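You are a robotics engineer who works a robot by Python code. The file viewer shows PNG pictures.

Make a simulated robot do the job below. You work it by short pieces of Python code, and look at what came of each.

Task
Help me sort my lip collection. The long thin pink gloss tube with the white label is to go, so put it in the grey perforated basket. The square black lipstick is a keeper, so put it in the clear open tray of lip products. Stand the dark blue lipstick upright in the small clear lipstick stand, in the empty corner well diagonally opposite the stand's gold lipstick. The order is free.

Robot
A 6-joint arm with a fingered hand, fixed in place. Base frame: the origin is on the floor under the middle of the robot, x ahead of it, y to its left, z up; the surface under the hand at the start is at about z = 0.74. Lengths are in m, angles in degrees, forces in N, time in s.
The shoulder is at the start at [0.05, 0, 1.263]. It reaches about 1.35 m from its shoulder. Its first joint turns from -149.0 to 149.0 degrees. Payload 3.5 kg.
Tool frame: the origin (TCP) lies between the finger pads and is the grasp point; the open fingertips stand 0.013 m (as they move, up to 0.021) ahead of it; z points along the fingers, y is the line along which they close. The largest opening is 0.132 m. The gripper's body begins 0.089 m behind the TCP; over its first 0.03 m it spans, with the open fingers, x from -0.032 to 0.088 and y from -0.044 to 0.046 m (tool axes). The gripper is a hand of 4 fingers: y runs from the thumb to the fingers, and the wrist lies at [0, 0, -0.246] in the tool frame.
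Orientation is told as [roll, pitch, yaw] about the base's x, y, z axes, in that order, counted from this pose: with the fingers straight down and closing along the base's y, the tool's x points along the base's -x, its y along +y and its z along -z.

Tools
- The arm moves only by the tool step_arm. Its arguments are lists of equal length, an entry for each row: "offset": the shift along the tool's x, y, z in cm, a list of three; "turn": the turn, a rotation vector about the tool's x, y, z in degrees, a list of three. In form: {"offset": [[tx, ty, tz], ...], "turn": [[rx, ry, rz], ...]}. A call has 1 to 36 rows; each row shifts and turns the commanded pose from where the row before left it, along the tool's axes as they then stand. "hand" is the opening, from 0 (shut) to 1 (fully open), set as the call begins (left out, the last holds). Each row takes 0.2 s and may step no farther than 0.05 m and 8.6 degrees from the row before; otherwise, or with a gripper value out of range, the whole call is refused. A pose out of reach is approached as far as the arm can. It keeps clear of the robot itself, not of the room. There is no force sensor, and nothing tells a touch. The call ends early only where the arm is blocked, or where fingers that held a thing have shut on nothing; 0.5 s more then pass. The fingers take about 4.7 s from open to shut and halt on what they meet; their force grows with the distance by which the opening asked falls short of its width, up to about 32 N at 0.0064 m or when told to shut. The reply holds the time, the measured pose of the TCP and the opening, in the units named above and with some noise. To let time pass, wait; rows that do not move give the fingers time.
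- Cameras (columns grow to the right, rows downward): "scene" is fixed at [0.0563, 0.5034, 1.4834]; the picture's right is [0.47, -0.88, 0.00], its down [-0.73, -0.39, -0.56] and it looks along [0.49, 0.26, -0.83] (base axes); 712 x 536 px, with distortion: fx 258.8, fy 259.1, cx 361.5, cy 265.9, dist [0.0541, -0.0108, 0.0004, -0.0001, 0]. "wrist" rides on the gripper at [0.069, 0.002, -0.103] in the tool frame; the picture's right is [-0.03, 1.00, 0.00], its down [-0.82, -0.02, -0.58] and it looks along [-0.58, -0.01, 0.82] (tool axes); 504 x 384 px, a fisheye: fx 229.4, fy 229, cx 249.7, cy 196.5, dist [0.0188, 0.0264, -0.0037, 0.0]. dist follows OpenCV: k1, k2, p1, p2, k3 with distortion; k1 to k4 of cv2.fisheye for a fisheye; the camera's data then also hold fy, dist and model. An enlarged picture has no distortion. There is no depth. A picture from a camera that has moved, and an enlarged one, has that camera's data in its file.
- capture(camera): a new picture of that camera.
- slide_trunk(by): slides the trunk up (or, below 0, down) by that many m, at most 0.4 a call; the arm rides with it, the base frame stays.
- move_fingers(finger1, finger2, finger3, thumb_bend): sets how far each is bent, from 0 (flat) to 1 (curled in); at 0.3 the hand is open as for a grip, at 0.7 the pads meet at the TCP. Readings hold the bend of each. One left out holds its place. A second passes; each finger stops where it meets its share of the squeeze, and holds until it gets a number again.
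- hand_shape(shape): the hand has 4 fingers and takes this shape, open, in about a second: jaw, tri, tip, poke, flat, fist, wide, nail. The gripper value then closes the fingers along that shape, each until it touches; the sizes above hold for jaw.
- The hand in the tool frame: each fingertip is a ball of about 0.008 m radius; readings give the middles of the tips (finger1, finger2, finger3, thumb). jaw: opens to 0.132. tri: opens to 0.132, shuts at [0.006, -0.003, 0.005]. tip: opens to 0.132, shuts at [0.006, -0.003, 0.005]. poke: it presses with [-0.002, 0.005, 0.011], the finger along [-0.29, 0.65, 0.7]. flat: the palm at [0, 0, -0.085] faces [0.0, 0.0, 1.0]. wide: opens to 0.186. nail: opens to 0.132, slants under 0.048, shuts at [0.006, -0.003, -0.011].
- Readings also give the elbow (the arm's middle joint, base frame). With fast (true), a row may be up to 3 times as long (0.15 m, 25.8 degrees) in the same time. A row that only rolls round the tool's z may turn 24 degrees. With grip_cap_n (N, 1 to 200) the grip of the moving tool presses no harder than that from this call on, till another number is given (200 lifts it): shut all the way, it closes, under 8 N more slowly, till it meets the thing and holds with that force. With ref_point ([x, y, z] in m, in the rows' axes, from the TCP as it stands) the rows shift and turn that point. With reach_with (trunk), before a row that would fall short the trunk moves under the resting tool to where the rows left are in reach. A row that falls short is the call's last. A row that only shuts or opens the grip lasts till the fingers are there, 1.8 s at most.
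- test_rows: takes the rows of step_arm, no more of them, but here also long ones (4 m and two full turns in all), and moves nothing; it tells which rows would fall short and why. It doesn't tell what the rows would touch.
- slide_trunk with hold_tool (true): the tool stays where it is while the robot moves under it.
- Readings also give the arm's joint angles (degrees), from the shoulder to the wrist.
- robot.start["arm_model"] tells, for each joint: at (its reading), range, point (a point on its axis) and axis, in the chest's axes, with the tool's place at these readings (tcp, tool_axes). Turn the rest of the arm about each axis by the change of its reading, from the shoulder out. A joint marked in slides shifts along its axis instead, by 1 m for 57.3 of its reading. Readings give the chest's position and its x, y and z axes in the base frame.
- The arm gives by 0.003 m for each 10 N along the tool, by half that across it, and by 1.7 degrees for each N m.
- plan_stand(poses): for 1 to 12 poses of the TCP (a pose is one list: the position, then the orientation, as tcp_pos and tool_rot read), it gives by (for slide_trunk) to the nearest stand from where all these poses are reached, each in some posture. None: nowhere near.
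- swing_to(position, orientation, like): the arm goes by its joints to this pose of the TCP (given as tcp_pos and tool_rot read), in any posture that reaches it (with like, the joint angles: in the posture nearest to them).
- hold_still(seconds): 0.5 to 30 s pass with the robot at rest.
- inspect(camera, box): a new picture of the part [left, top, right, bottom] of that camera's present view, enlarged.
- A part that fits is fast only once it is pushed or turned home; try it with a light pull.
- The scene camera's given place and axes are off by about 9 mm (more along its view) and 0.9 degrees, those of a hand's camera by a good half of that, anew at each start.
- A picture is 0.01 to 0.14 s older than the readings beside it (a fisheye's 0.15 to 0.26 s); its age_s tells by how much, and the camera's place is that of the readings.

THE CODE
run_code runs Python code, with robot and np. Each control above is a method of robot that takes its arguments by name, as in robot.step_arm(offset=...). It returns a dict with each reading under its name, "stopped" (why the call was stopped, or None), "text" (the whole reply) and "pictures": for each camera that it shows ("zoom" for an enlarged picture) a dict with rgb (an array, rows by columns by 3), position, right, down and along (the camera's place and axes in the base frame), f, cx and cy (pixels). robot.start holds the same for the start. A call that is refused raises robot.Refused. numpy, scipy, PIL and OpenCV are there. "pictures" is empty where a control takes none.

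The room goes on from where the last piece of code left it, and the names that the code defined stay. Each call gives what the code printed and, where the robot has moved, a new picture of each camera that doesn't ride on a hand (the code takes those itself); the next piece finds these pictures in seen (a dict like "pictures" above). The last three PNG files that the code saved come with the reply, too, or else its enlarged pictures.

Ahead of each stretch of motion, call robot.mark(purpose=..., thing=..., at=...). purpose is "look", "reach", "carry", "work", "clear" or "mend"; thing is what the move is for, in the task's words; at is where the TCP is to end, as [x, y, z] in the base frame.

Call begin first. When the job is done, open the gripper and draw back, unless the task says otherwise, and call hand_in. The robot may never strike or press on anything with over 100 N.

Request:
begin()

```text
The code runs in /workdir/runs/start0.
clock: 0.0
tcp_pos: [0.4939, 0.422, 1.016]
tool_rot: [0.0, 0.0, 0.0]
grip_width: 0.132
shape: jaw
bend: [0.3, 0.3, 0.3, 0.3]
fingertips: [[0.0173, 0.0739, 0.0055], [-0.0181, 0.074, 0.005], [-0.0173, -0.0746, 0.0059], [0.018, -0.0739, 0.0054]]
joint angles: [-43.5, 0.0, 3.9, 3.7, 0.0, -90.0, -46.5]
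elbow: [0.422, 0.3552, 1.2603]
trunk travel left (down, up): [-0.928, 0.042]
chest position: [0.0002, -0.0004, 1.2637]
chest axes: [[1.0, 0.0, 0.0], [0.0, 1.0, 0.0], [0.0, 0.0, 1.0]]
at 0 s; pictures: scene
```

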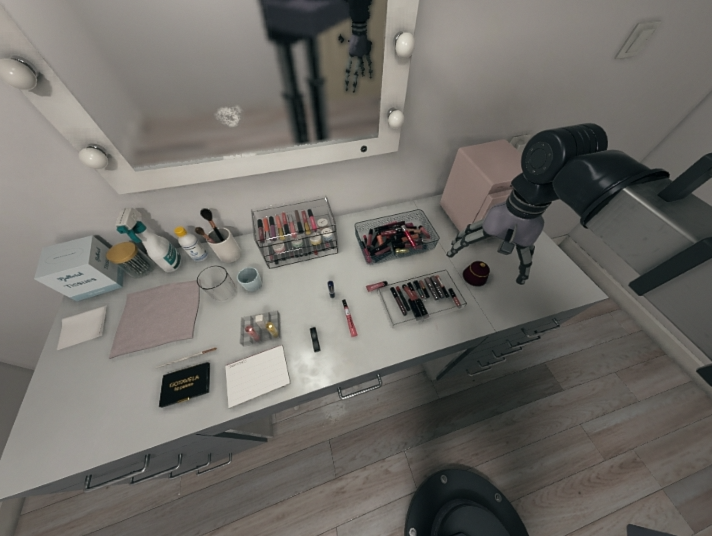

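```python
print(robot.start.keys())
print(robot.start['arm_model'])
from PIL import Image
import cv2
def save(p,name):
    Image.fromarray(p['rgb']).save(name)
r=robot.inspect(camera="scene", box=[220,255,400,390]); z1=r['pictures']['zoom']; save(z1,'z1.png')
print({k:v for k,v in z1.items() if k!='rgb'}, z1['rgb'].shape)
r=robot.inspect(camera="scene", box=[340,195,500,335]); z2=r['pictures']['zoom']; save(z2,'z2.png')
r=robot.capture(camera="wrist"); w0=r['pictures']['wrist']; save(w0,'w0.png')
print({k:v for k,v in w0.items() if k!='rgb'}, w0['rgb'].shape)
```

```text
dict_keys(['stopped', 'text', 'clock', 'tcp_pos', 'tool_rot', 'grip_width', 'shape', 'bend', 'fingertips', 'joint angles', 'elbow', 'trunk travel left (down, up)', 'chest position', 'chest axes', 'pictures', 'arm_model'])
{'at': [-43.48, 0.0, 3.88, 3.71, -0.01, -90.0, -46.52], 'range': [[-147.0, 147.0], [0.0, 0.0], [0.0, 18.0], [0.0, 18.0], [-164.0, 164.0], [-115.0, 115.0], [-172.0, 172.0]], 'point': [[0.05, 0.0, -0.11], [0.05, 0.0, 0.0], [0.3604, 0.2943, 0.0], [0.4218, 0.3526, 0.0], [0.4218, 0.3526, 0.0], [0.4944, 0.4214, 0.0], [0.4944, 0.4214, -0.065]], 'axis': [[0.0, 0.0, -1.0], [0.0, 0.0, 0.0], [0.7256, 0.6881, 0.0], [0.7256, 0.6881, 0.0], [0.7256, 0.6881, 0.0], [0.6881, -0.7256, 0.0001], [0.0001, -0.0001, -1.0]], 'slides': [False, False, True, True, False, False, False], 'tcp': [0.4944, 0.4214, -0.2463], 'tool_axes': [[-1.0, 0.0, -0.0001], [0.0, 1.0, -0.0001], [0.0001, -0.0001, -1.0]]}
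{'position': array([0.0563, 0.5034, 1.4834]), 'right': array([ 0.4671, -0.8842,  0.    ]), 'down': array([-0.7331, -0.3873, -0.5591]), 'along': array([ 0.4943,  0.2612, -0.8291]), 'f': 1035.9, 'cx': 558.0, 'cy': 46.2, 'age_s': 0.076} (539, 712, 3)
{'position': array([0.4262, 0.422 , 1.1184]), 'right': array([2.530e-02, 9.997e-01, 4.000e-04]), 'down': array([ 0.8164, -0.0209,  0.5772]), 'along': array([ 0.577 , -0.0142, -0.8167]), 'f': 229.4, 'cx': 249.7, 'cy': 196.5, 'fy': 229.0, 'dist': array([ 0.0188,  0.0264, -0.0037,  0.    ]), 'model': 'fisheye', 'age_s': 0.167} (384, 504, 3)
at 0 s; pictures: z1.png, z2.png, w0.png
```

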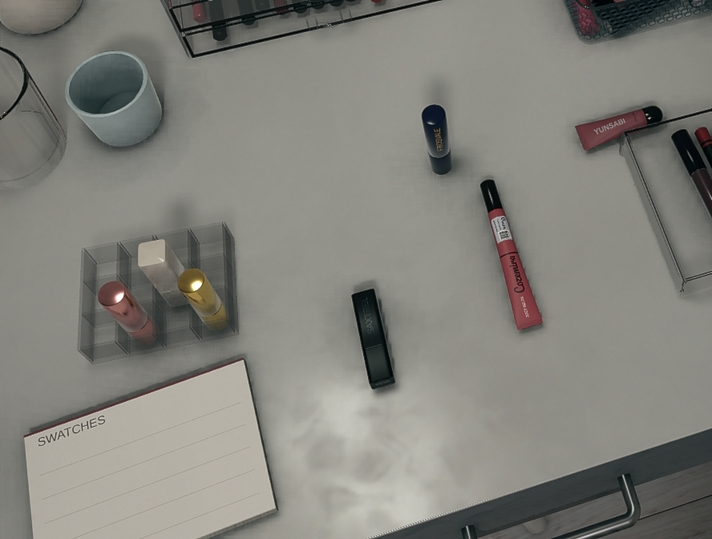

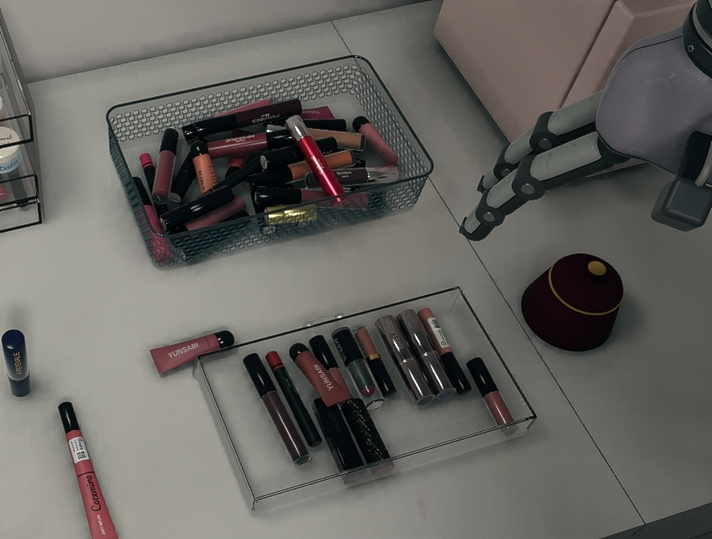

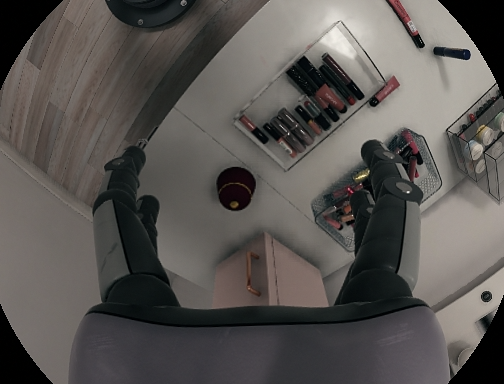

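```python
def zoom(cam,box,name=None):
    r=robot.inspect(camera=cam, box=box); p=r['pictures']['zoom']
    if name: save(p,name)
    return p
zs=zoom("scene",[232,300,292,352],'zs.png')
zb=zoom("scene",[305,272,370,342],'zb.png')
zk=zoom("scene",[290,315,345,360],'zk.png')
for p in (zs,zb,zk): print({k:v for k,v in p.items() if k!='rgb'}, p['rgb'].shape)
```

```text
{'position': array([0.0563, 0.5034, 1.4834]), 'right': array([ 0.4671, -0.8842,  0.    ]), 'down': array([-0.7331, -0.3873, -0.5591]), 'along': array([ 0.4943,  0.2612, -0.8291]), 'f': 2700.9, 'cx': 1382.0, 'cy': -350.5, 'age_s': 0.076} (539, 712, 3)
{'position': array([0.0563, 0.5034, 1.4834]), 'right': array([ 0.4671, -0.8842,  0.    ]), 'down': array([-0.7331, -0.3873, -0.5591]), 'along': array([ 0.4943,  0.2612, -0.8291]), 'f': 2005.5, 'cx': 541.3, 'cy': -47.3, 'age_s': 0.076} (539, 712, 3)
{'position': array([0.0563, 0.5034, 1.4834]), 'right': array([ 0.4671, -0.8842,  0.    ]), 'down': array([-0.7331, -0.3873, -0.5591]), 'along': array([ 0.4943,  0.2612, -0.8291]), 'f': 3131.6, 'cx': 884.9, 'cy': -590.3, 'age_s': 0.076} (539, 712, 3)
at 0 s; pictures: zs.png, zb.png, zk.png
```

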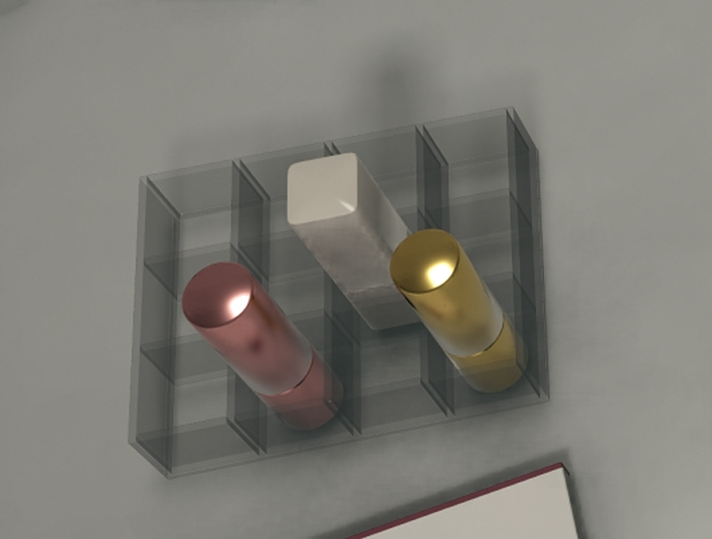

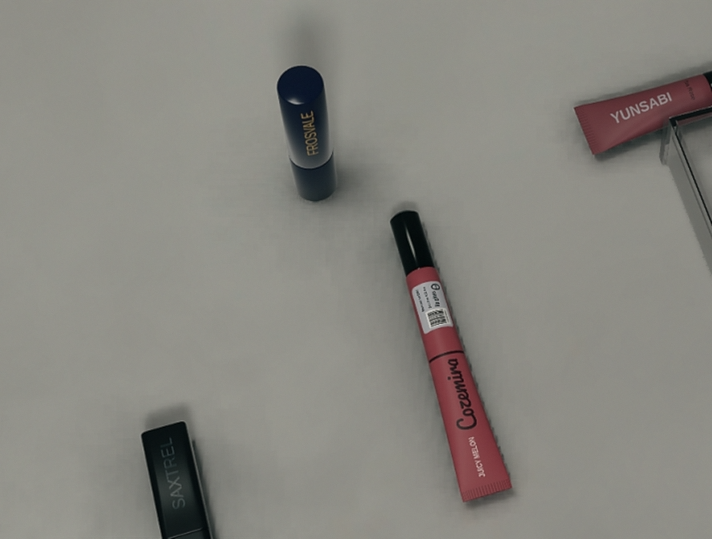

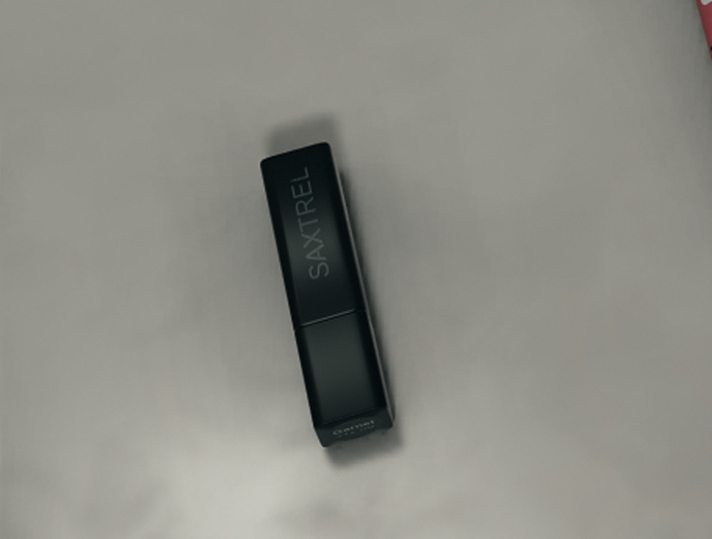

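```python
def ray(p,u,v):
    if 'dist' in p and p.get('dist') is not None:
        K=np.array([[p['f'],0,p['cx']],[0,p.get('fy',p['f']),p['cy']],[0,0,1.]])
        pt=np.array([[[u,v]]],float)
        if p.get('model')=='fisheye':
            x,y=cv2.fisheye.undistortPoints(pt,K,np.array(p['dist'],float))[0,0]
        else:
            x,y=cv2.undistortPoints(pt,K,np.array(p['dist'],float))[0,0]
    else:
        x=(u-p['cx'])/p['f']; y=(v-p['cy'])/p['f']
    d=np.array(p['right'])*x+np.array(p['down'])*y+np.array(p['along'])
    return np.array(p['position'],float), d/np.linalg.norm(d)
def onz(p,u,v,z):
    o,d=ray(p,u,v); return o+d*(z-o[2])/d[2]
def proj(p,X):
    X=np.atleast_2d(np.array(X,float))-np.array(p['position'])
    c=np.stack([X@np.array(p['right']),X@np.array(p['down']),X@np.array(p['along'])],1)
    if 'dist' in p and p.get('dist') is not None:
        K=np.array([[p['f'],0,p['cx']],[0,p.get('fy',p['f']),p['cy']],[0,0,1.]])
        if p.get('model')=='fisheye':
            return cv2.fisheye.projectPoints(c[None],np.zeros(3),np.zeros(3),K,np.array(p['dist'],float))[0][0]
        return cv2.projectPoints(c,np.zeros(3),np.zeros(3),K,np.array(p['dist'],float))[0][:,0]
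    return np.stack([p['cx']+p['f']*c[:,0]/c[:,2],p['cy']+p['f']*c[:,1]/c[:,2]],1)
def tri(obs):
    A=np.zeros((3,3));b=np.zeros(3);R=[]
    for p,u,v in obs:
        o,d=ray(p,u,v);M=np.eye(3)-np.outer(d,d);A+=M;b+=M@o;R.append((o,M))
    X=np.linalg.solve(A,b)
    return X,[round(float(np.linalg.norm(M@(X-o))),4) for o,M in R]
np.set_printoptions(precision=4,suppress=True)
print('gloss cap',onz(zb,403,214,.748),'tail',onz(zb,487,496,.745), 'tail corners',onz(zb,463,502,.745),onz(zb,511,489,.745))
print('blue base',onz(zb,317,183,.74),'top',onz(zb,300,85,.815))
print('black top',[onz(zk,*q,.76) for q in [(260,160),(329,142),(386,408),(314,427)]])
print('stand top',[onz(zs,*q,.77) for q in [(140,177),(513,107),(524,360),(128,442)]])
print('stand bottom',[onz(zs,*q,.74) for q in [(538,149),(550,399),(168,478)]])
wa=zoom('wrist',[370,0,490,110],'wa.png')
wb=zoom('wrist',[220,10,410,180],'wb.png')
wc=zoom('wrist',[300,115,450,260],'wc.png')
```

```text
gloss cap [0.3552 0.7249 0.748 ] tail [0.2694 0.6391 0.745 ] tail corners [0.2632 0.646  0.745 ] [0.276  0.6324 0.745 ]
blue base [0.3541 0.7661 0.74  ] top [0.3571 0.7674 0.815 ]
black top [array([0.2256, 0.7624, 0.76  ]), array([0.2371, 0.7503, 0.76  ]), array([0.19  , 0.7035, 0.76  ]), array([0.1787, 0.7157, 0.76  ])]
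stand top [array([0.16  , 0.9536, 0.77  ]), array([0.2261, 0.8741, 0.77  ]), array([0.1682, 0.8251, 0.77  ]), array([0.1011, 0.9043, 0.77  ])]
stand bottom [array([0.2259, 0.8748, 0.74  ]), array([0.1673, 0.8252, 0.74  ]), array([0.1005, 0.9045, 0.74  ])]
at 0 s; pictures: wa.png, wb.png, wc.png
```

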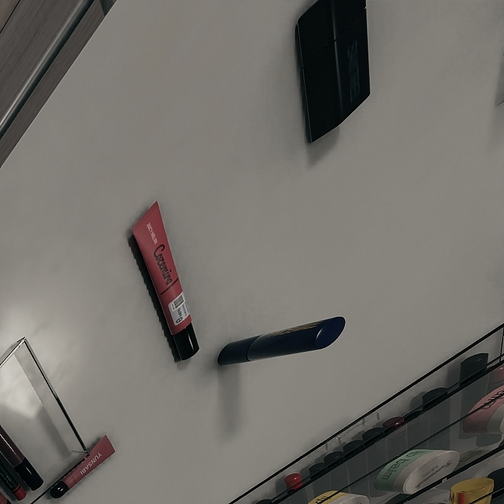

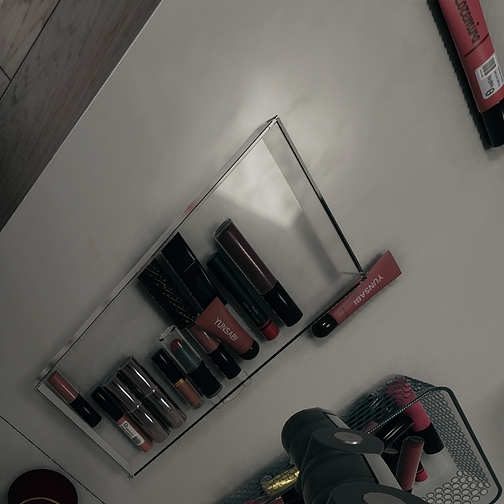

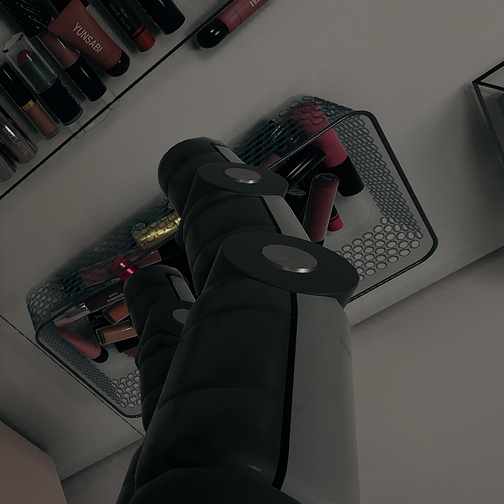

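```python
zt=zoom("scene",[360,258,475,340],'zt.png')
zq=zoom("scene",[345,197,448,275],'zq.png')
print('tray rim corners')
for a,b in [((253,498),(276,117)),((198,354),(365,273)),((459,287),(132,476)),((536,416),(36,387))]:
    print(tri([(z2,*a),(wb,*b)]))
print('blue top',tri([(zb,300,84),(wa,333,331)]))
print('gloss tail corners',tri([(zb,463,502),(wa,157,201)]),tri([(zb,511,489),(wa,132,229)]))
print('gloss cap',tri([(zb,403,214),(wa,190,353)]))
print('yunsabi tail',tri([(zb,574,108),(wb,402,273)]),tri([(zb,593,155),(wb,389,250)]))
print('black',tri([(zk,260,160),(wa,370,93)]))
```

```text
tray rim corners
(array([0.3621, 0.5618, 0.7327]), [0.0053, 0.0053])
(array([0.454 , 0.6531, 0.7431]), [0.0047, 0.0047])
(array([0.6283, 0.4802, 0.7412]), [0.0084, 0.0084])
(array([0.5473, 0.3827, 0.7126]), [0.0065, 0.0065])
blue top (array([0.3727, 0.7808, 0.7921]), [0.0055, 0.0055])
gloss tail corners (array([0.2774, 0.6587, 0.7083]), [0.0065, 0.0065]) (array([0.2912, 0.6449, 0.7076]), [0.0069, 0.0069])
gloss cap (array([0.3734, 0.7395, 0.7133]), [0.0051, 0.0051])
yunsabi tail (array([0.4551, 0.6997, 0.7147]), [0.0074, 0.0074]) (array([0.4386, 0.6823, 0.7135]), [0.0076, 0.0076])
black (array([0.2384, 0.7812, 0.7202]), [0.0052, 0.0052])
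at 0 s; pictures: zt.png, zq.png
```

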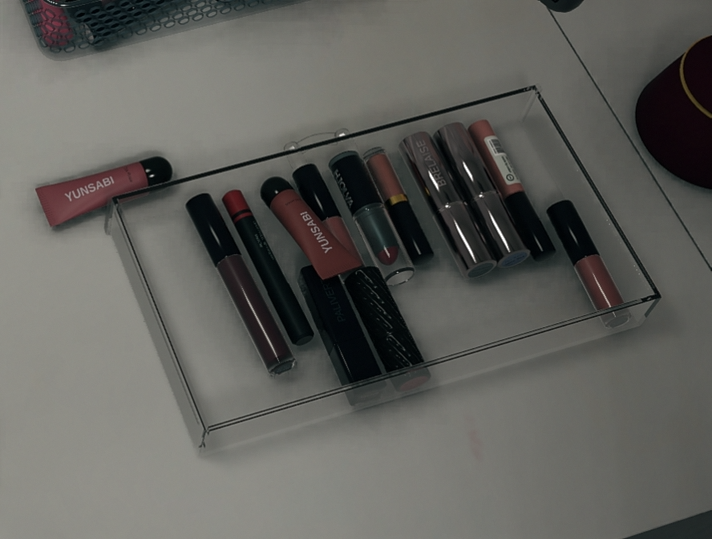

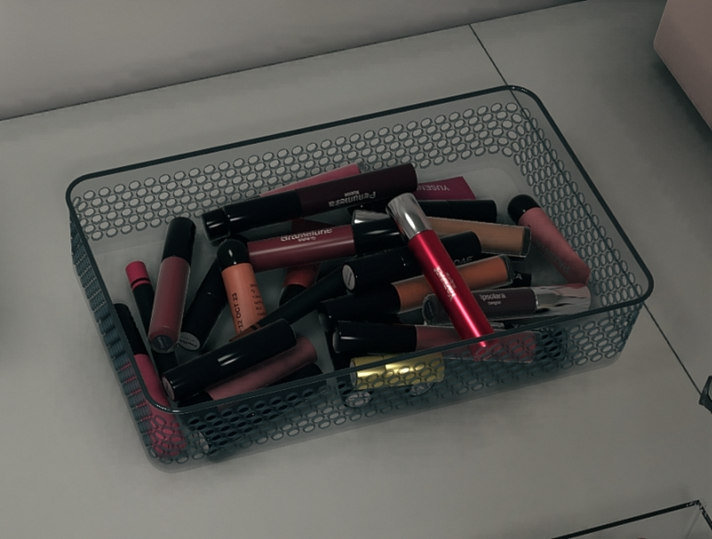

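```python
from scipy.spatial.transform import Rotation as Rot, Slerp
R0=np.diag([-1.,1,-1])
def Rof(rpy): return Rot.from_euler('xyz',rpy,degrees=True).as_matrix()@R0
def tips_world(r):
    return np.array(r['tcp_pos'])+np.array(r['fingertips'])@Rof(r['tool_rot']).T
def draw(p,pts,name,rad=None,scale=1):
    im=p['rgb'].copy()
    if scale!=1: im=cv2.resize(im,None,fx=scale,fy=scale,interpolation=cv2.INTER_CUBIC)
    uv=proj(p,pts)
    for X,(u,v) in zip(np.atleast_2d(pts),uv):
        u=(u+.5)*scale-.5; v=(v+.5)*scale-.5
        if abs(u)>1e4 or abs(v)>1e4: continue
        cv2.drawMarker(im,(int(round(u)),int(round(v))),(0,255,0),cv2.MARKER_CROSS,8,1)
        if rad:
            d=(X-p['position'])@p['along']; cv2.circle(im,(int(round(u)),int(round(v))),int(rad*p['f']*scale/d),(255,255,0),1)
    Image.fromarray(im).save(name)
def bright(p,g=0.6):
    q=dict(p); q['rgb']=(255*(p['rgb']/255.)**g).astype(np.uint8); return q
r0=robot.capture(camera='scene')
T=tips_world(r0); print(T, proj(r0['pictures']['scene'],T))
zf=zoom('scene',[435,215,545,295]); draw(bright(zf),T,'zf.png',0.008)
wf=zoom('wrist',[90,110,200,240]); draw(bright(wf),T,'wf.png',0.008)
wg=zoom('wrist',[330,110,440,240]); draw(bright(wg),T,'wg.png',0.008)
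print(r0['text'])
```

```text
Traceback (most recent call last):
  File "code5", line 21, in <module>
    T=tips_world(r0); print(T, proj(r0['pictures']['scene'],T))
  File "code5", line 6, in tips_world
    return np.array(r['tcp_pos'])+np.array(r['fingertips'])@Rof(r['tool_rot']).T
                    ~^^^^^^^^^^^
KeyError: 'tcp_pos'
at 0 s; pictures: none, as the robot has not moved
```

```python
print(r0.keys(), r0['text'])
T=tips_world(robot.start); print(T, proj(r0['pictures']['scene'],T))
zf=zoom('scene',[435,215,545,295]); draw(bright(zf),T,'zf.png',0.008)
wf=zoom('wrist',[90,110,200,240]); draw(bright(wf),T,'wf.png',0.008)
wg=zoom('wrist',[330,110,440,240]); draw(bright(wg),T,'wg.png',0.008)
```

```text
dict_keys(['stopped', 'text', 'taken', 'pictures']) taken
[[0.4766 0.4959 1.0105]
 [0.512  0.496  1.011 ]
 [0.5112 0.3474 1.0101]
 [0.4759 0.3481 1.0106]] [[449.8939 248.1131]
 [454.4863 237.4468]
 [521.6855 262.0726]
 [518.5988 273.9033]]
at 0 s; pictures: zf.png, wf.png, wg.png
```

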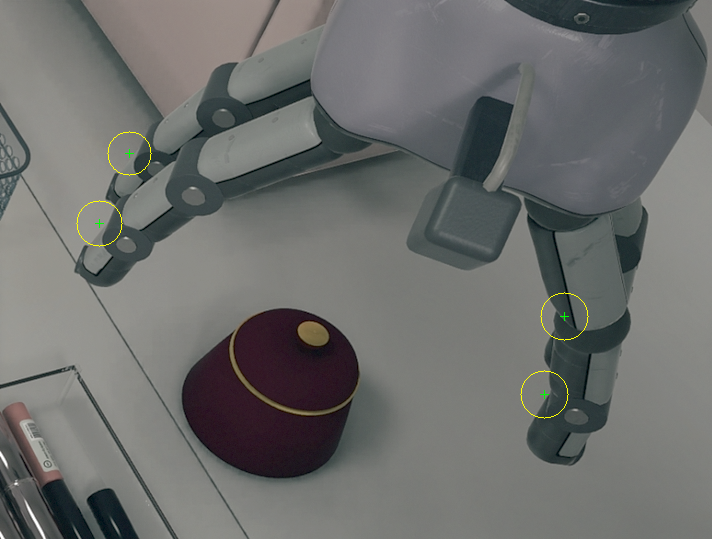

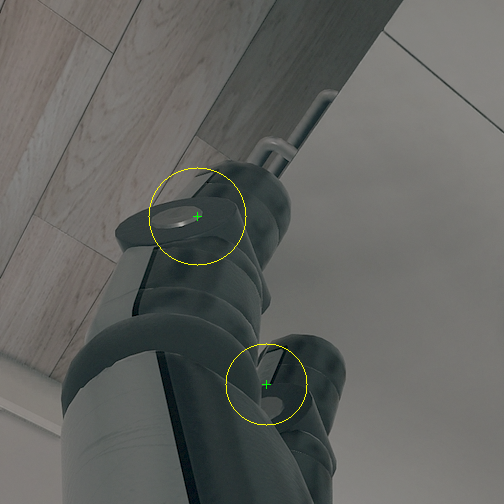

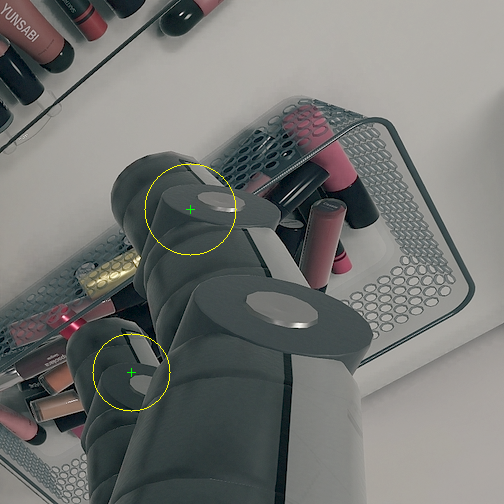

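```python
from scipy.optimize import least_squares
def tag(p,cam,r=None):
    p['cam']=cam
    if r is not None: p['Rt']=Rof(r['tool_rot']); p['tcp']=np.array(r['tcp_pos'])
    return p
for p in (z1,z2,zs,zb,zk,zt,zq,zf): tag(p,'scene')
for p in (w0,wa,wb,wc,wf,wg): tag(p,'wrist',robot.start)
CAL={'scene':np.zeros(6),'wrist':np.zeros(6)}
def cor(p,cal=None):
    c=(cal or CAL)[p['cam']]
    A=np.stack([p['right'],p['down'],p['along']],1)
    A2=A@Rot.from_rotvec(c[3:]).as_matrix()
    q=dict(p); q['position']=np.array(p['position'])+A@c[:3]; q['right'],q['down'],q['along']=A2.T
    return q
known=[(zf,(100,263),T[0],2),(zf,(553,439),T[3],2),(wf,(243,208),T[3],4),(wf,(306,374),T[2],4),(wg,(155,196),T[0],4),(wg,(103,357),T[1],4)]
tracks={
 't1':[(z2,253,498),(wb,276,117)],'t2':[(z2,198,354),(wb,365,273)],'t3':[(z2,459,287),(wb,132,476)],
 'g1':[(zb,463,502),(wa,157,201)],'g2':[(zb,511,489),(wa,132,229)],
 'y1':[(zb,574,108),(wb,402,273)],'y2':[(zb,593,155),(wb,389,250)],'k1':[(zk,260,160),(wa,370,93)]}
def angres(q,u,v,X):
    o,d=ray(q,u,v); e=X-o; e/=np.linalg.norm(e)
    a=np.cross(d,q['down']);a/=np.linalg.norm(a); b=np.cross(d,a)
    return np.array([e@a,e@b])
def BA(known,tracks,sig=0.0015,verbose=True):
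    names=list(tracks)
    X0=[tri([(cor(p),u,v) for p,u,v in tracks[n]])[0] for n in names]
    def f(x):
        cal={'scene':x[:6],'wrist':x[6:12]}
        res=[x[:3]/[.006,.006,.009],x[3:6]/np.radians(.7),x[6:9]/[.004,.004,.006],x[9:12]/np.radians(.45)]
        cache={}
        def C(p):
            if id(p) not in cache: cache[id(p)]=cor(p,cal)
            return cache[id(p)]
        for p,(u,v),X,s in known:
            q=C(p); d=np.linalg.norm(X-q['position'])
            res.append(angres(q,u,v,X)*d/0.0012)
        for i,n in enumerate(names):
            for p,u,v in tracks[n]:
                res.append(angres(C(p),u,v,x[12+3*i:15+3*i])/sig)
        return np.concatenate(res)
    s=least_squares(f,np.concatenate([CAL['scene'],CAL['wrist']]+X0),loss='soft_l1',f_scale=2,x_scale=0.01)
    CAL['scene']=s.x[:6];CAL['wrist']=s.x[6:12]
    if verbose:
        for k in CAL: print(k,CAL[k][:3]*1000,np.degrees(CAL[k][3:]))
        print('res',np.round(s.fun,1))
        for i,n in enumerate(names): print(n,s.x[12+3*i:15+3*i])
    return s
s=BA(known,tracks)
```

```text
scene [ 0.8437 -4.1356  5.1231] [ 0.8585  0.0175 -0.2439]
wrist [ -0.8147   3.1049 -11.6335] [ 0.0604 -0.0756  0.2274]
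res [ 0.1 -0.7  0.6  1.2  0.  -0.3 -0.2  0.8 -1.9  0.1 -0.2  0.5 -0.2  0.
  0.4  0.3  0.  -0.6  0.9  1.1  0.  -1.2 -0.5  0.4 -0.8 -1.2 -0.5 -0.4
 -0.5 -2.7 -0.5 -0.8  0.1  0.3  0.1  0.1  0.3  0.5  0.2  0.3  0.4  0.8
  0.3  0.4  0.2  0.7  0.2  0.3  0.2  0.9  0.3  0.4 -0.1 -0.4 -0.1 -0.2]
t1 [0.3634 0.5604 0.7624]
t2 [0.4528 0.6506 0.7658]
t3 [0.6264 0.4834 0.7612]
g1 [0.2825 0.6547 0.7376]
g2 [0.2959 0.6415 0.7372]
y1 [0.4554 0.6972 0.7389]
y2 [0.4391 0.6798 0.7388]
k1 [0.2445 0.7735 0.7474]
at 0 s; pictures: none, as the robot has not moved
```

```python
CMD={'p':np.array([0.4942,0.4217,1.0168]),'R':Rof([0,0,0])}
LAST={'r':robot.start}
def plan(way,rpy=None,vmax=0.04,wmax=7.0,blend=0.04,rot_span=(0,1),nmin=2,start=None):
    p0=(start or CMD)['p']; Ra=(start or CMD)['R']
    Rb=Ra if rpy is None else (Rof(rpy) if np.ndim(rpy)==1 else rpy)
    P=[p0]+[np.array(w,float) for w in way]
    pts=[P[0]]
    for i in range(1,len(P)-1):
        a,b,c=P[i-1],P[i],P[i+1]
        la,lc=np.linalg.norm(a-b),np.linalg.norm(c-b)
        ra=min(blend,la*(.5 if i>1 else .7)); rc=min(blend,lc*(.5 if i<len(P)-2 else .7))
        A=b+(a-b)/la*ra; C=b+(c-b)/lc*rc
        for t in np.linspace(0,1,12): pts.append((1-t)**2*A+2*t*(1-t)*b+t*t*C)
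    pts.append(P[-1]); pts=np.array(pts)
    S=np.r_[0,np.cumsum(np.linalg.norm(np.diff(pts,axis=0),axis=1))]; L=S[-1]
    rv=Rot.from_matrix(Ra.T@Rb).as_rotvec()
    for n in range(nmin,37):
        t=(np.arange(n)+.5)/n
        v=np.minimum(1,np.minimum(t,1-t)/0.25+0.1); s=np.r_[0,np.cumsum(v)]/v.sum()
        fr=np.clip((s-rot_span[0])/(rot_span[1]-rot_span[0]),0,1)
        if np.diff(s).max()*L<=vmax and np.diff(fr).max()*np.degrees(np.linalg.norm(rv))<=wmax: break
    Q=np.stack([np.interp(s*L,S,pts[:,k]) for k in range(3)],1) if L>1e-9 else np.repeat(p0[None],n+1,0)
    Rs=[Ra@Rot.from_rotvec(rv*f).as_matrix() for f in fr]
    off=[(Rs[i].T@(Q[i+1]-Q[i])*100).tolist() for i in range(n)]
    turn=[np.degrees(Rot.from_matrix(Rs[i].T@Rs[i+1]).as_rotvec()).tolist() for i in range(n)]
    return off,turn,Q[-1],Rs[-1]
def show(r):
    print('stopped',r['stopped'],'| t',r['clock'],'tcp',r['tcp_pos'],'rot',r['tool_rot'],'w',r['grip_width'],'bend',r['bend'])
    print(' tips',r['fingertips'],'joints',r['joint angles'],'trunk',r['trunk travel left (down, up)'])
def go(way,rpy=None,hand=None,cap=None,**k):
    off,turn,p,R=plan(way,rpy,**k)
    a=dict(offset=off,turn=turn)
    if hand is not None: a['hand']=hand
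    if cap is not None: a['grip_cap_n']=cap
    r=robot.step_arm(**a); LAST['r']=r
    CMD['p'],CMD['R']=p,R
    show(r); print(' rows',len(off),'err mm',(np.array(r['tcp_pos'])-p)*1000)
    if r['stopped']: print(r['text'])
    return r
def wz(box,name=None,g=None):
    p=tag(zoom('wrist',box),'wrist',LAST['r'])
    if name: save(bright(p,g) if g else p,name)
    return p
def sz(box,name=None,g=None):
    p=tag(zoom('scene',box),'scene')
    if name: save(bright(p,g) if g else p,name)
    return p
def wcap(name=None,scale=2):
    p=tag(robot.capture(camera='wrist')['pictures']['wrist'],'wrist',LAST['r'])
    if name: Image.fromarray(cv2.resize(bright(p,.8)['rgb'],None,fx=scale,fy=scale,interpolation=cv2.INTER_CUBIC)).save(name)
    return p
off,turn,_,_=plan([[0.40,0.58,0.96],[0.338,0.697,0.86],[0.338,0.697,0.755]],[0,0,45])
print(robot.test_rows(offset=off,turn=turn)['text'])
print(robot.plan_stand(poses=[[0.338,0.697,0.755,0,0,45],[0.23,0.745,0.755,0,0,45],[0.17,0.95,0.82,0,0,45],[0.58,0.75,0.82,0,0,45]])['text'])
```

```text
would fall short: row 2, 3, 4, 5, 6, 7, 8, 9, 10, 11, 12, 13, 14, 15 (row 2: the arm can't take that pose from this posture; short by 0.02 m and 2.0 degrees; no clear posture reaches the last pose from here; with reach_with the robot looks for a place from which the rows are in reach)
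fingertips at the last pose, as now bent (base frame): [[0.273, 0.736, 0.749], [0.298, 0.762, 0.749], [0.403, 0.657, 0.749], [0.378, 0.632, 0.749]]
by: None
at 0 s; pictures: scene
```

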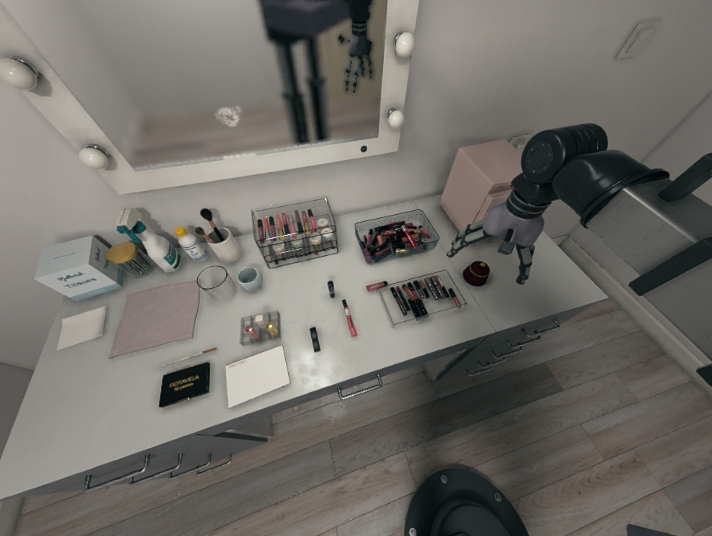

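```python
for dz in [0.2,0.5,1,2,3,4,5,8,-1,-2,-3,-4]:
    print(dz, robot.test_rows(offset=[[0,0,dz]],turn=[[0,0,0]])['text'].split('\n')[0])
off,turn,_,_=plan([[0.338,0.697,1.0168]],[0,0,45])
t=robot.test_rows(offset=off,turn=turn);print(t)
for P in [[0.338,0.697,0.755,0,0,45],[0.23,0.745,0.755,0,0,45],[0.17,0.95,0.82,0,0,45],[0.58,0.75,0.82,0,0,45]]:
    print(robot.plan_stand(poses=[P])['text'])
for dz in [0.02,0.04,0.06,0.08,0.1]:
    print(dz,robot.plan_stand(poses=[[0.338,0.697,0.755,0,0,45],[0.338,0.697,0.755+dz,0,0,45]])['text'])
```

```text
0.2 every row is in reach
0.5 would fall short: row 1 (row 1: the arm can't take that pose from this posture; short by 0.005 m and 0.0 degrees; no clear posture reaches the last pose from here; with reach_with the robot looks for a place from which the rows are in reach)
1 would fall short: row 1 (row 1: the arm can't take that pose from this posture; short by 0.01 m and 0.0 degrees; no clear posture reaches the last pose from here; with reach_with the robot looks for a place from which the rows are in reach)
2 would fall short: row 1 (row 1: the arm can't take that pose from this posture; short by 0.02 m and 0.0 degrees; no clear posture reaches the last pose from here; with reach_with the robot looks for a place from which the rows are in reach)
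3 would fall short: row 1 (row 1: the arm can't take that pose from this posture; short by 0.029 m and 0.0 degrees; no clear posture reaches the last pose from here; with reach_with the robot looks for a place from which the rows are in reach)
4 would fall short: row 1 (row 1: the arm can't take that pose from this posture; short by 0.039 m and 0.0 degrees; no clear posture reaches the last pose from here; with reach_with the robot looks for a place from which the rows are in reach)
5 would fall short: row 1 (row 1: the arm can't take that pose from this posture; short by 0.049 m and 0.0 degrees; the last pose is in reach with the trunk moved by -0.05 m; with reach_with the robot looks for a place from which the rows are in reach)
8 would fall short: row 1 (row 1: the arm can't take that pose from this posture; short by 0.079 m and 0.0 degrees; no clear posture reaches the last pose from here; with reach_with the robot looks for a place from which the rows are in reach)
-1 would fall short: row 1 (row 1: the arm can't take that pose from this posture; short by 0.01 m and 0.0 degrees; no clear posture reaches the last pose from here; with reach_with the robot looks for a place from which the rows are in reach)
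-2 would fall short: row 1 (row 1: the arm can't take that pose from this posture; short by 0.02 m and 0.0 degrees; no clear posture reaches the last pose from here; with reach_with the robot looks for a place from which the rows are in reach)
-3 would fall short: row 1 (row 1: the arm can't take that pose from this posture; short by 0.031 m and 0.0 degrees; no clear posture reaches the last pose from here; with reach_with the robot looks for a place from which the rows are in reach)
-4 would fall short: row 1 (row 1: the arm can't take that pose from this posture; short by 0.041 m and 0.0 degrees; no clear posture reaches the last pose from here; with reach_with the robot looks for a place from which the rows are in reach)
{'stopped': None, 'text': 'every row is in reach\nfingertips at the last pose, as now bent (base frame): [[0.273, 0.736, 1.011], [0.298, 0.762, 1.011], [0.403, 0.657, 1.011], [0.378, 0.632, 1.011]]', 'every row is in reach': '', 'fingertips at the last pose, as now bent (base frame)': [[0.273, 0.736, 1.011], [0.298, 0.762, 1.011], [0.403, 0.657, 1.011], [0.378, 0.632, 1.011]], 'pictures': {}}
by: None
by: None
by: None
by: None
0.02 by: None
0.04 by: None
0.06 by: None
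0.08 by: None
0.1 by: None
at 0 s; pictures: scene
```

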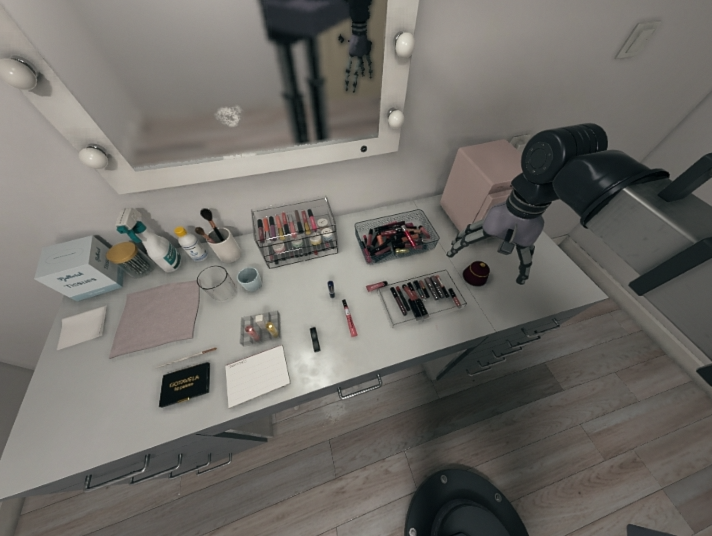

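```python
gc=onz(cor(zb),403,214,.744); gt=onz(cor(zb),487,496,.738); print(gc,gt,np.linalg.norm(gc-gt),np.degrees(np.arctan2(*(gc-gt)[1::-1])))
G=gt+(gc-gt)*0.58; print(G)
robot.mark(purpose="reach",thing="long thin pink gloss tube with the white label",at=[float(G[0]),float(G[1]),0.755])
CMD['p'][2]=1.0168
r=go([[G[0],G[1],CMD['p'][2]]],[0,0,45],hand=0.25)
w1=wcap('w1.png')
```

```text
[0.3742 0.7339 0.744 ] [0.2883 0.6472 0.738 ] 0.12219899358355715 45.286944747355946
[0.3381 0.6975 0.7415]
stopped None | t 2.5 tcp [0.3397, 0.6966, 1.0161] rot [0.1, 0.1, 45.2] w 0.0334 bend [0.61, 0.61, 0.61, 0.6]
 tips [[0.0177, 0.0235, 0.0048], [-0.0182, 0.0231, 0.0048], [-0.0175, -0.0226, 0.0049], [0.018, -0.0244, 0.0057]] joints [-67.4, 0.0, 8.0, 7.8, 0.1, -90.0, -67.7] trunk [-0.928, 0.042]
 rows 10 err mm [ 1.5904 -0.8738 -0.7   ]
at 2 s; pictures: scene, w1.png
```

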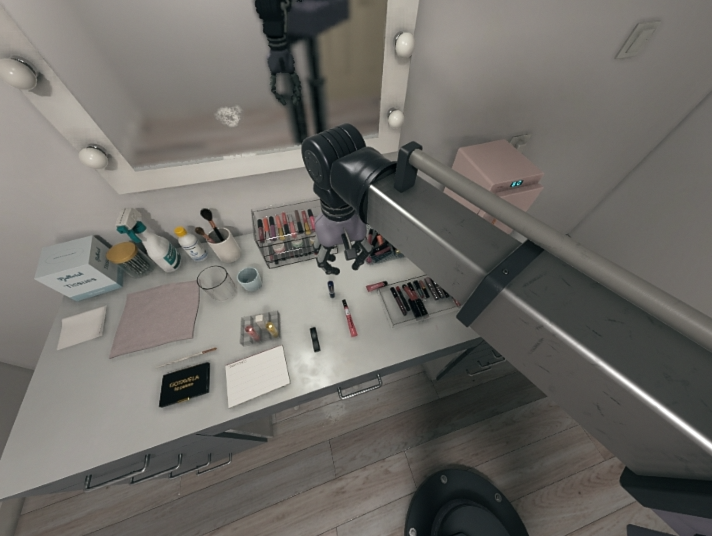

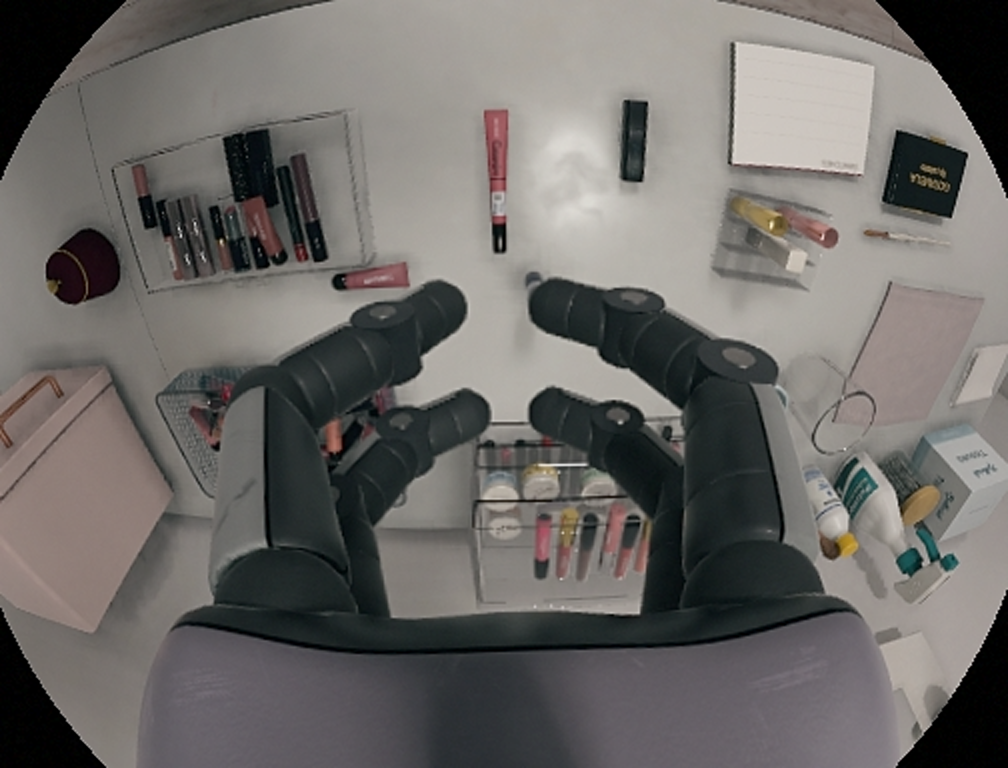

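```python
r1=LAST['r']
a1=wz([220,35,340,145],'a1.png')
a2=wz([345,10,495,160],'a2.png')
a3=wz([50,40,215,160],'a3.png')
```

```text
at 2 s; pictures: a1.png, a2.png, a3.png
```

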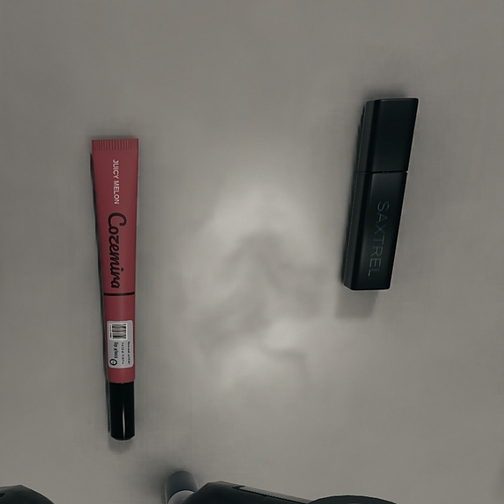

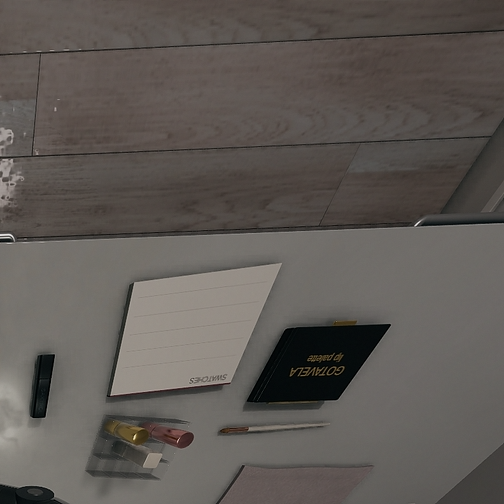

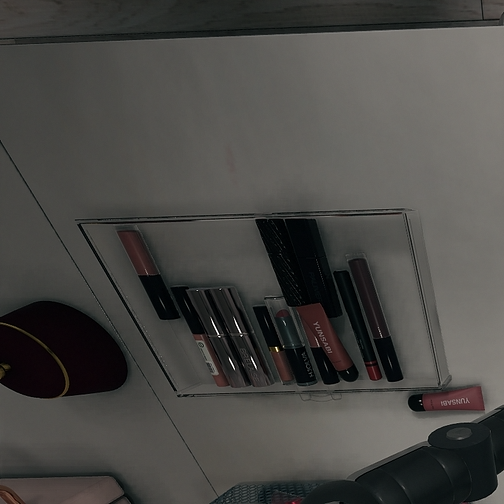

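```python
T1=tips_world(r1)
a4=wz([195,120,310,235]); draw(cor(bright(a4)),T1,'a4.png',0.008)
s4=sz([305,235,380,290]); draw(cor(bright(s4)),T1,'s4.png',0.008)
s5=sz([150,300,300,415],'s5.png')
```

```text
at 2 s; pictures: a4.png, s4.png, s5.png
```

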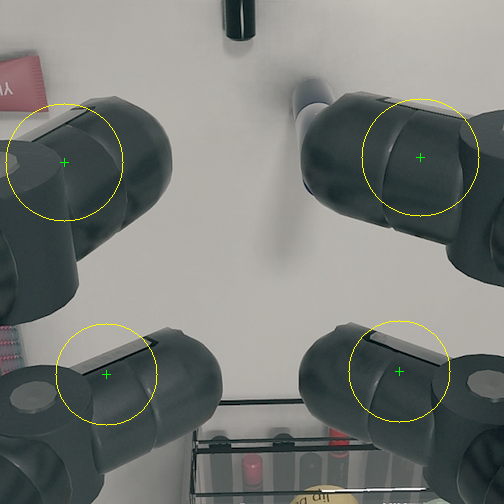

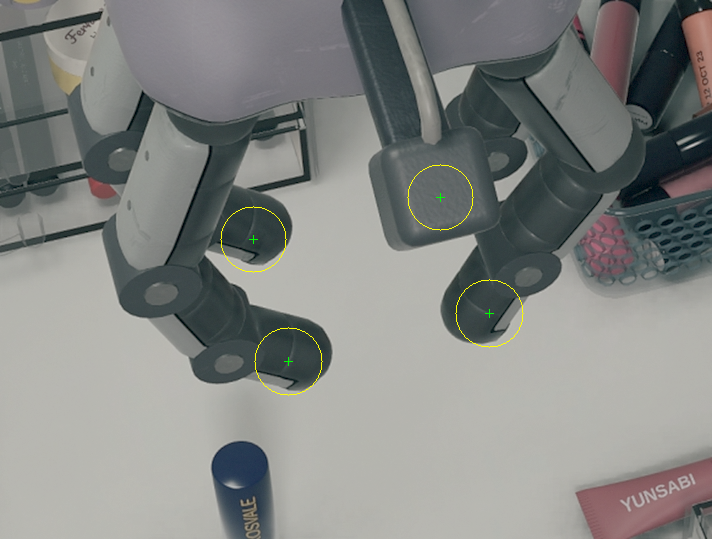

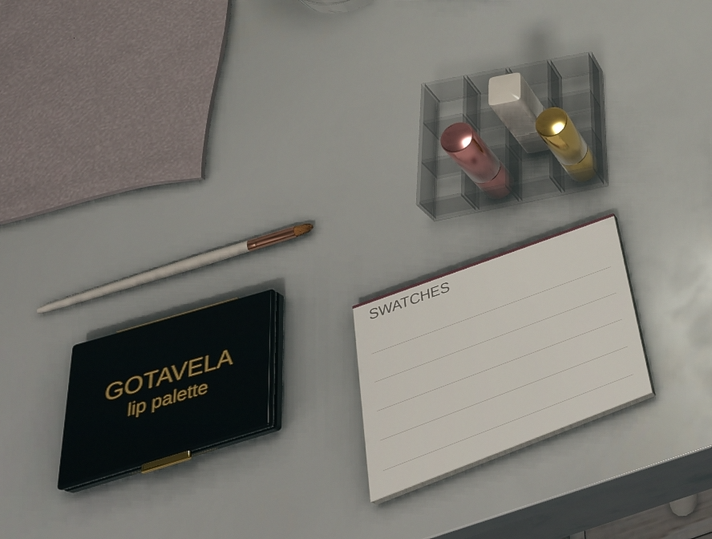

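```python
a4=wz([170,110,340,240]); draw(cor(bright(a4)),T1,'a4.png',0.008,scale=2)
s4=sz([310,245,372,285]); draw(cor(bright(s4)),T1,'s4.png',0.008)
s6=sz([240,20,330,120],'s6.png',.6)
for p in (a4,s4): print({k:v for k,v in p.items() if k!='rgb'})
print(r1['text'])
```

```text
{'position': array([0.291 , 0.6495, 1.1177]), 'right': array([-0.691 ,  0.7229,  0.0005]), 'down': array([0.5902, 0.5637, 0.5778]), 'along': array([ 0.4174,  0.3996, -0.8162]), 'f': 620.5, 'cx': 234.7, 'cy': 318.3, 'age_s': 0.189, 'cam': 'wrist', 'Rt': array([[-0.7046, -0.7096, -0.0025],
       [-0.7096,  0.7046, -0.    ],
       [ 0.0017,  0.0017, -1.    ]]), 'tcp': array([0.3397, 0.6966, 1.0161])}
{'position': array([0.0563, 0.5034, 1.4834]), 'right': array([ 0.4671, -0.8842,  0.    ]), 'down': array([-0.7331, -0.3873, -0.5591]), 'along': array([ 0.4943,  0.2612, -0.8291]), 'f': 2977.3, 'cx': 591.1, 'cy': 279.5, 'age_s': 0.099, 'cam': 'scene'}
clock: 2.5
tcp_pos: [0.3397, 0.6966, 1.0161]
tool_rot: [0.1, 0.1, 45.2]
grip_width: 0.0334
shape: jaw
bend: [0.61, 0.61, 0.61, 0.6]
fingertips: [[0.0177, 0.0235, 0.0048], [-0.0182, 0.0231, 0.0048], [-0.0175, -0.0226, 0.0049], [0.018, -0.0244, 0.0057]]
joint angles: [-67.4, 0.0, 8.0, 7.8, 0.1, -90.0, -67.7]
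elbow: [0.3029, 0.6058, 1.2645]
joints allow a turn about the tool's z of: [240.0, -100.0]
trunk travel left (down, up): [-0.928, 0.042]
chest position: [0.0002, -0.0004, 1.2637]
chest axes: [[1.0, 0.0, 0.0], [0.0, 1.0, 0.0], [0.0, 0.0, 1.0]]
at 2 s; pictures: a4.png, s4.png, s6.png
```

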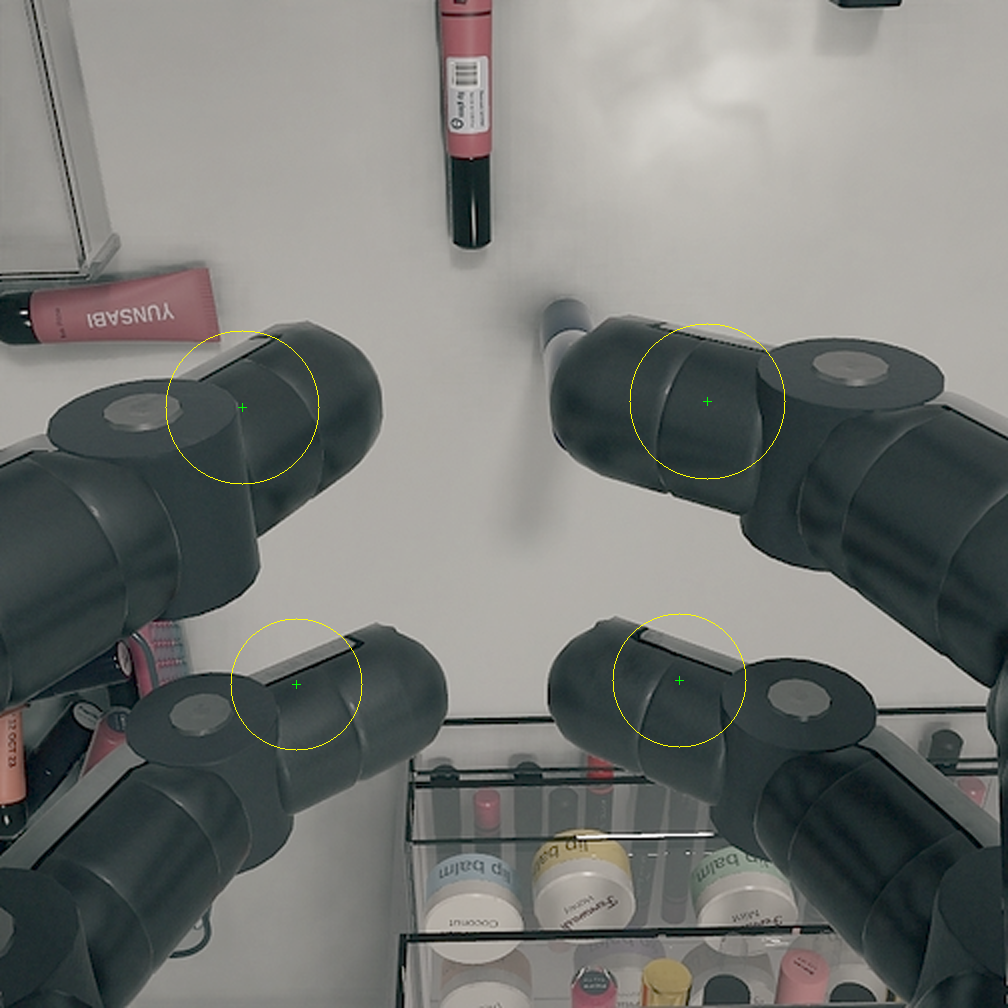

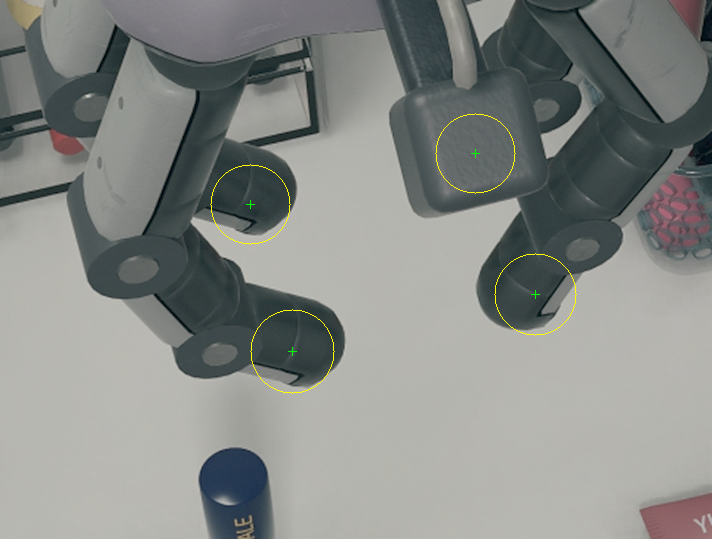

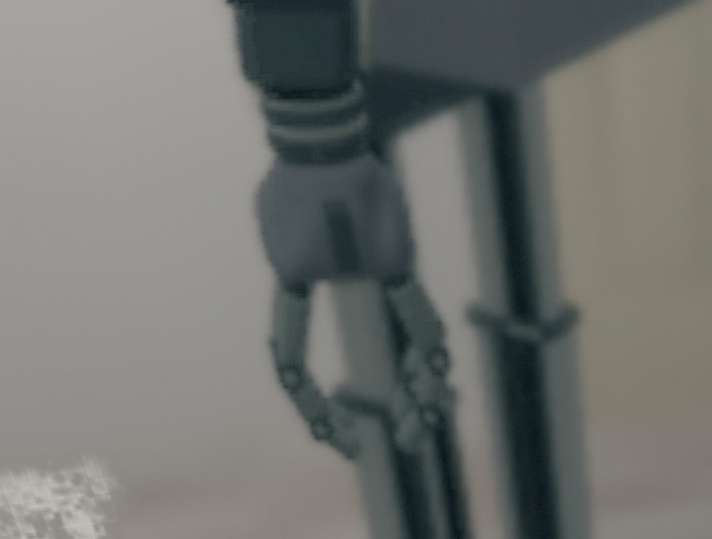

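```python
def trunk(z):
    cur=CMD['p'][2]
    r=robot.slide_trunk(by=float(z-cur)); LAST['r']=r; CMD['p']=CMD['p'].copy(); CMD['p'][2]=z
    show(r); print(' err mm',(np.array(r['tcp_pos'])-CMD['p'])*1000,'chest',r['chest position'])
    if r['stopped']: print(r['text'])
    return r
r2=trunk(0.86)
w2=wcap('w2.png')
T2=tips_world(r2)
b4=wz([170,110,340,240]); draw(cor(bright(b4)),T2,'b4.png',0.008,scale=2)
s7=sz([305,255,380,310]); draw(cor(bright(s7)),T2,'s7.png',0.008)
```

```text
stopped None | t 4.8 tcp [0.3398, 0.6969, 0.8596] rot [0.1, 0.0, 45.1] w 0.034 bend [0.6, 0.6, 0.6, 0.6]
 tips [[0.0178, 0.0244, 0.0056], [-0.0183, 0.0239, 0.0052], [-0.0182, -0.0236, 0.0051], [0.018, -0.0244, 0.0057]] joints [-67.4, 0.0, 7.9, 7.8, 0.1, -89.9, -67.7] trunk [-0.771, 0.199]
 err mm [ 1.6904 -0.5738 -0.4   ] chest [0.0003, 0.0006, 1.105]
at 5 s; pictures: scene, w2.png, b4.png, s7.png
```

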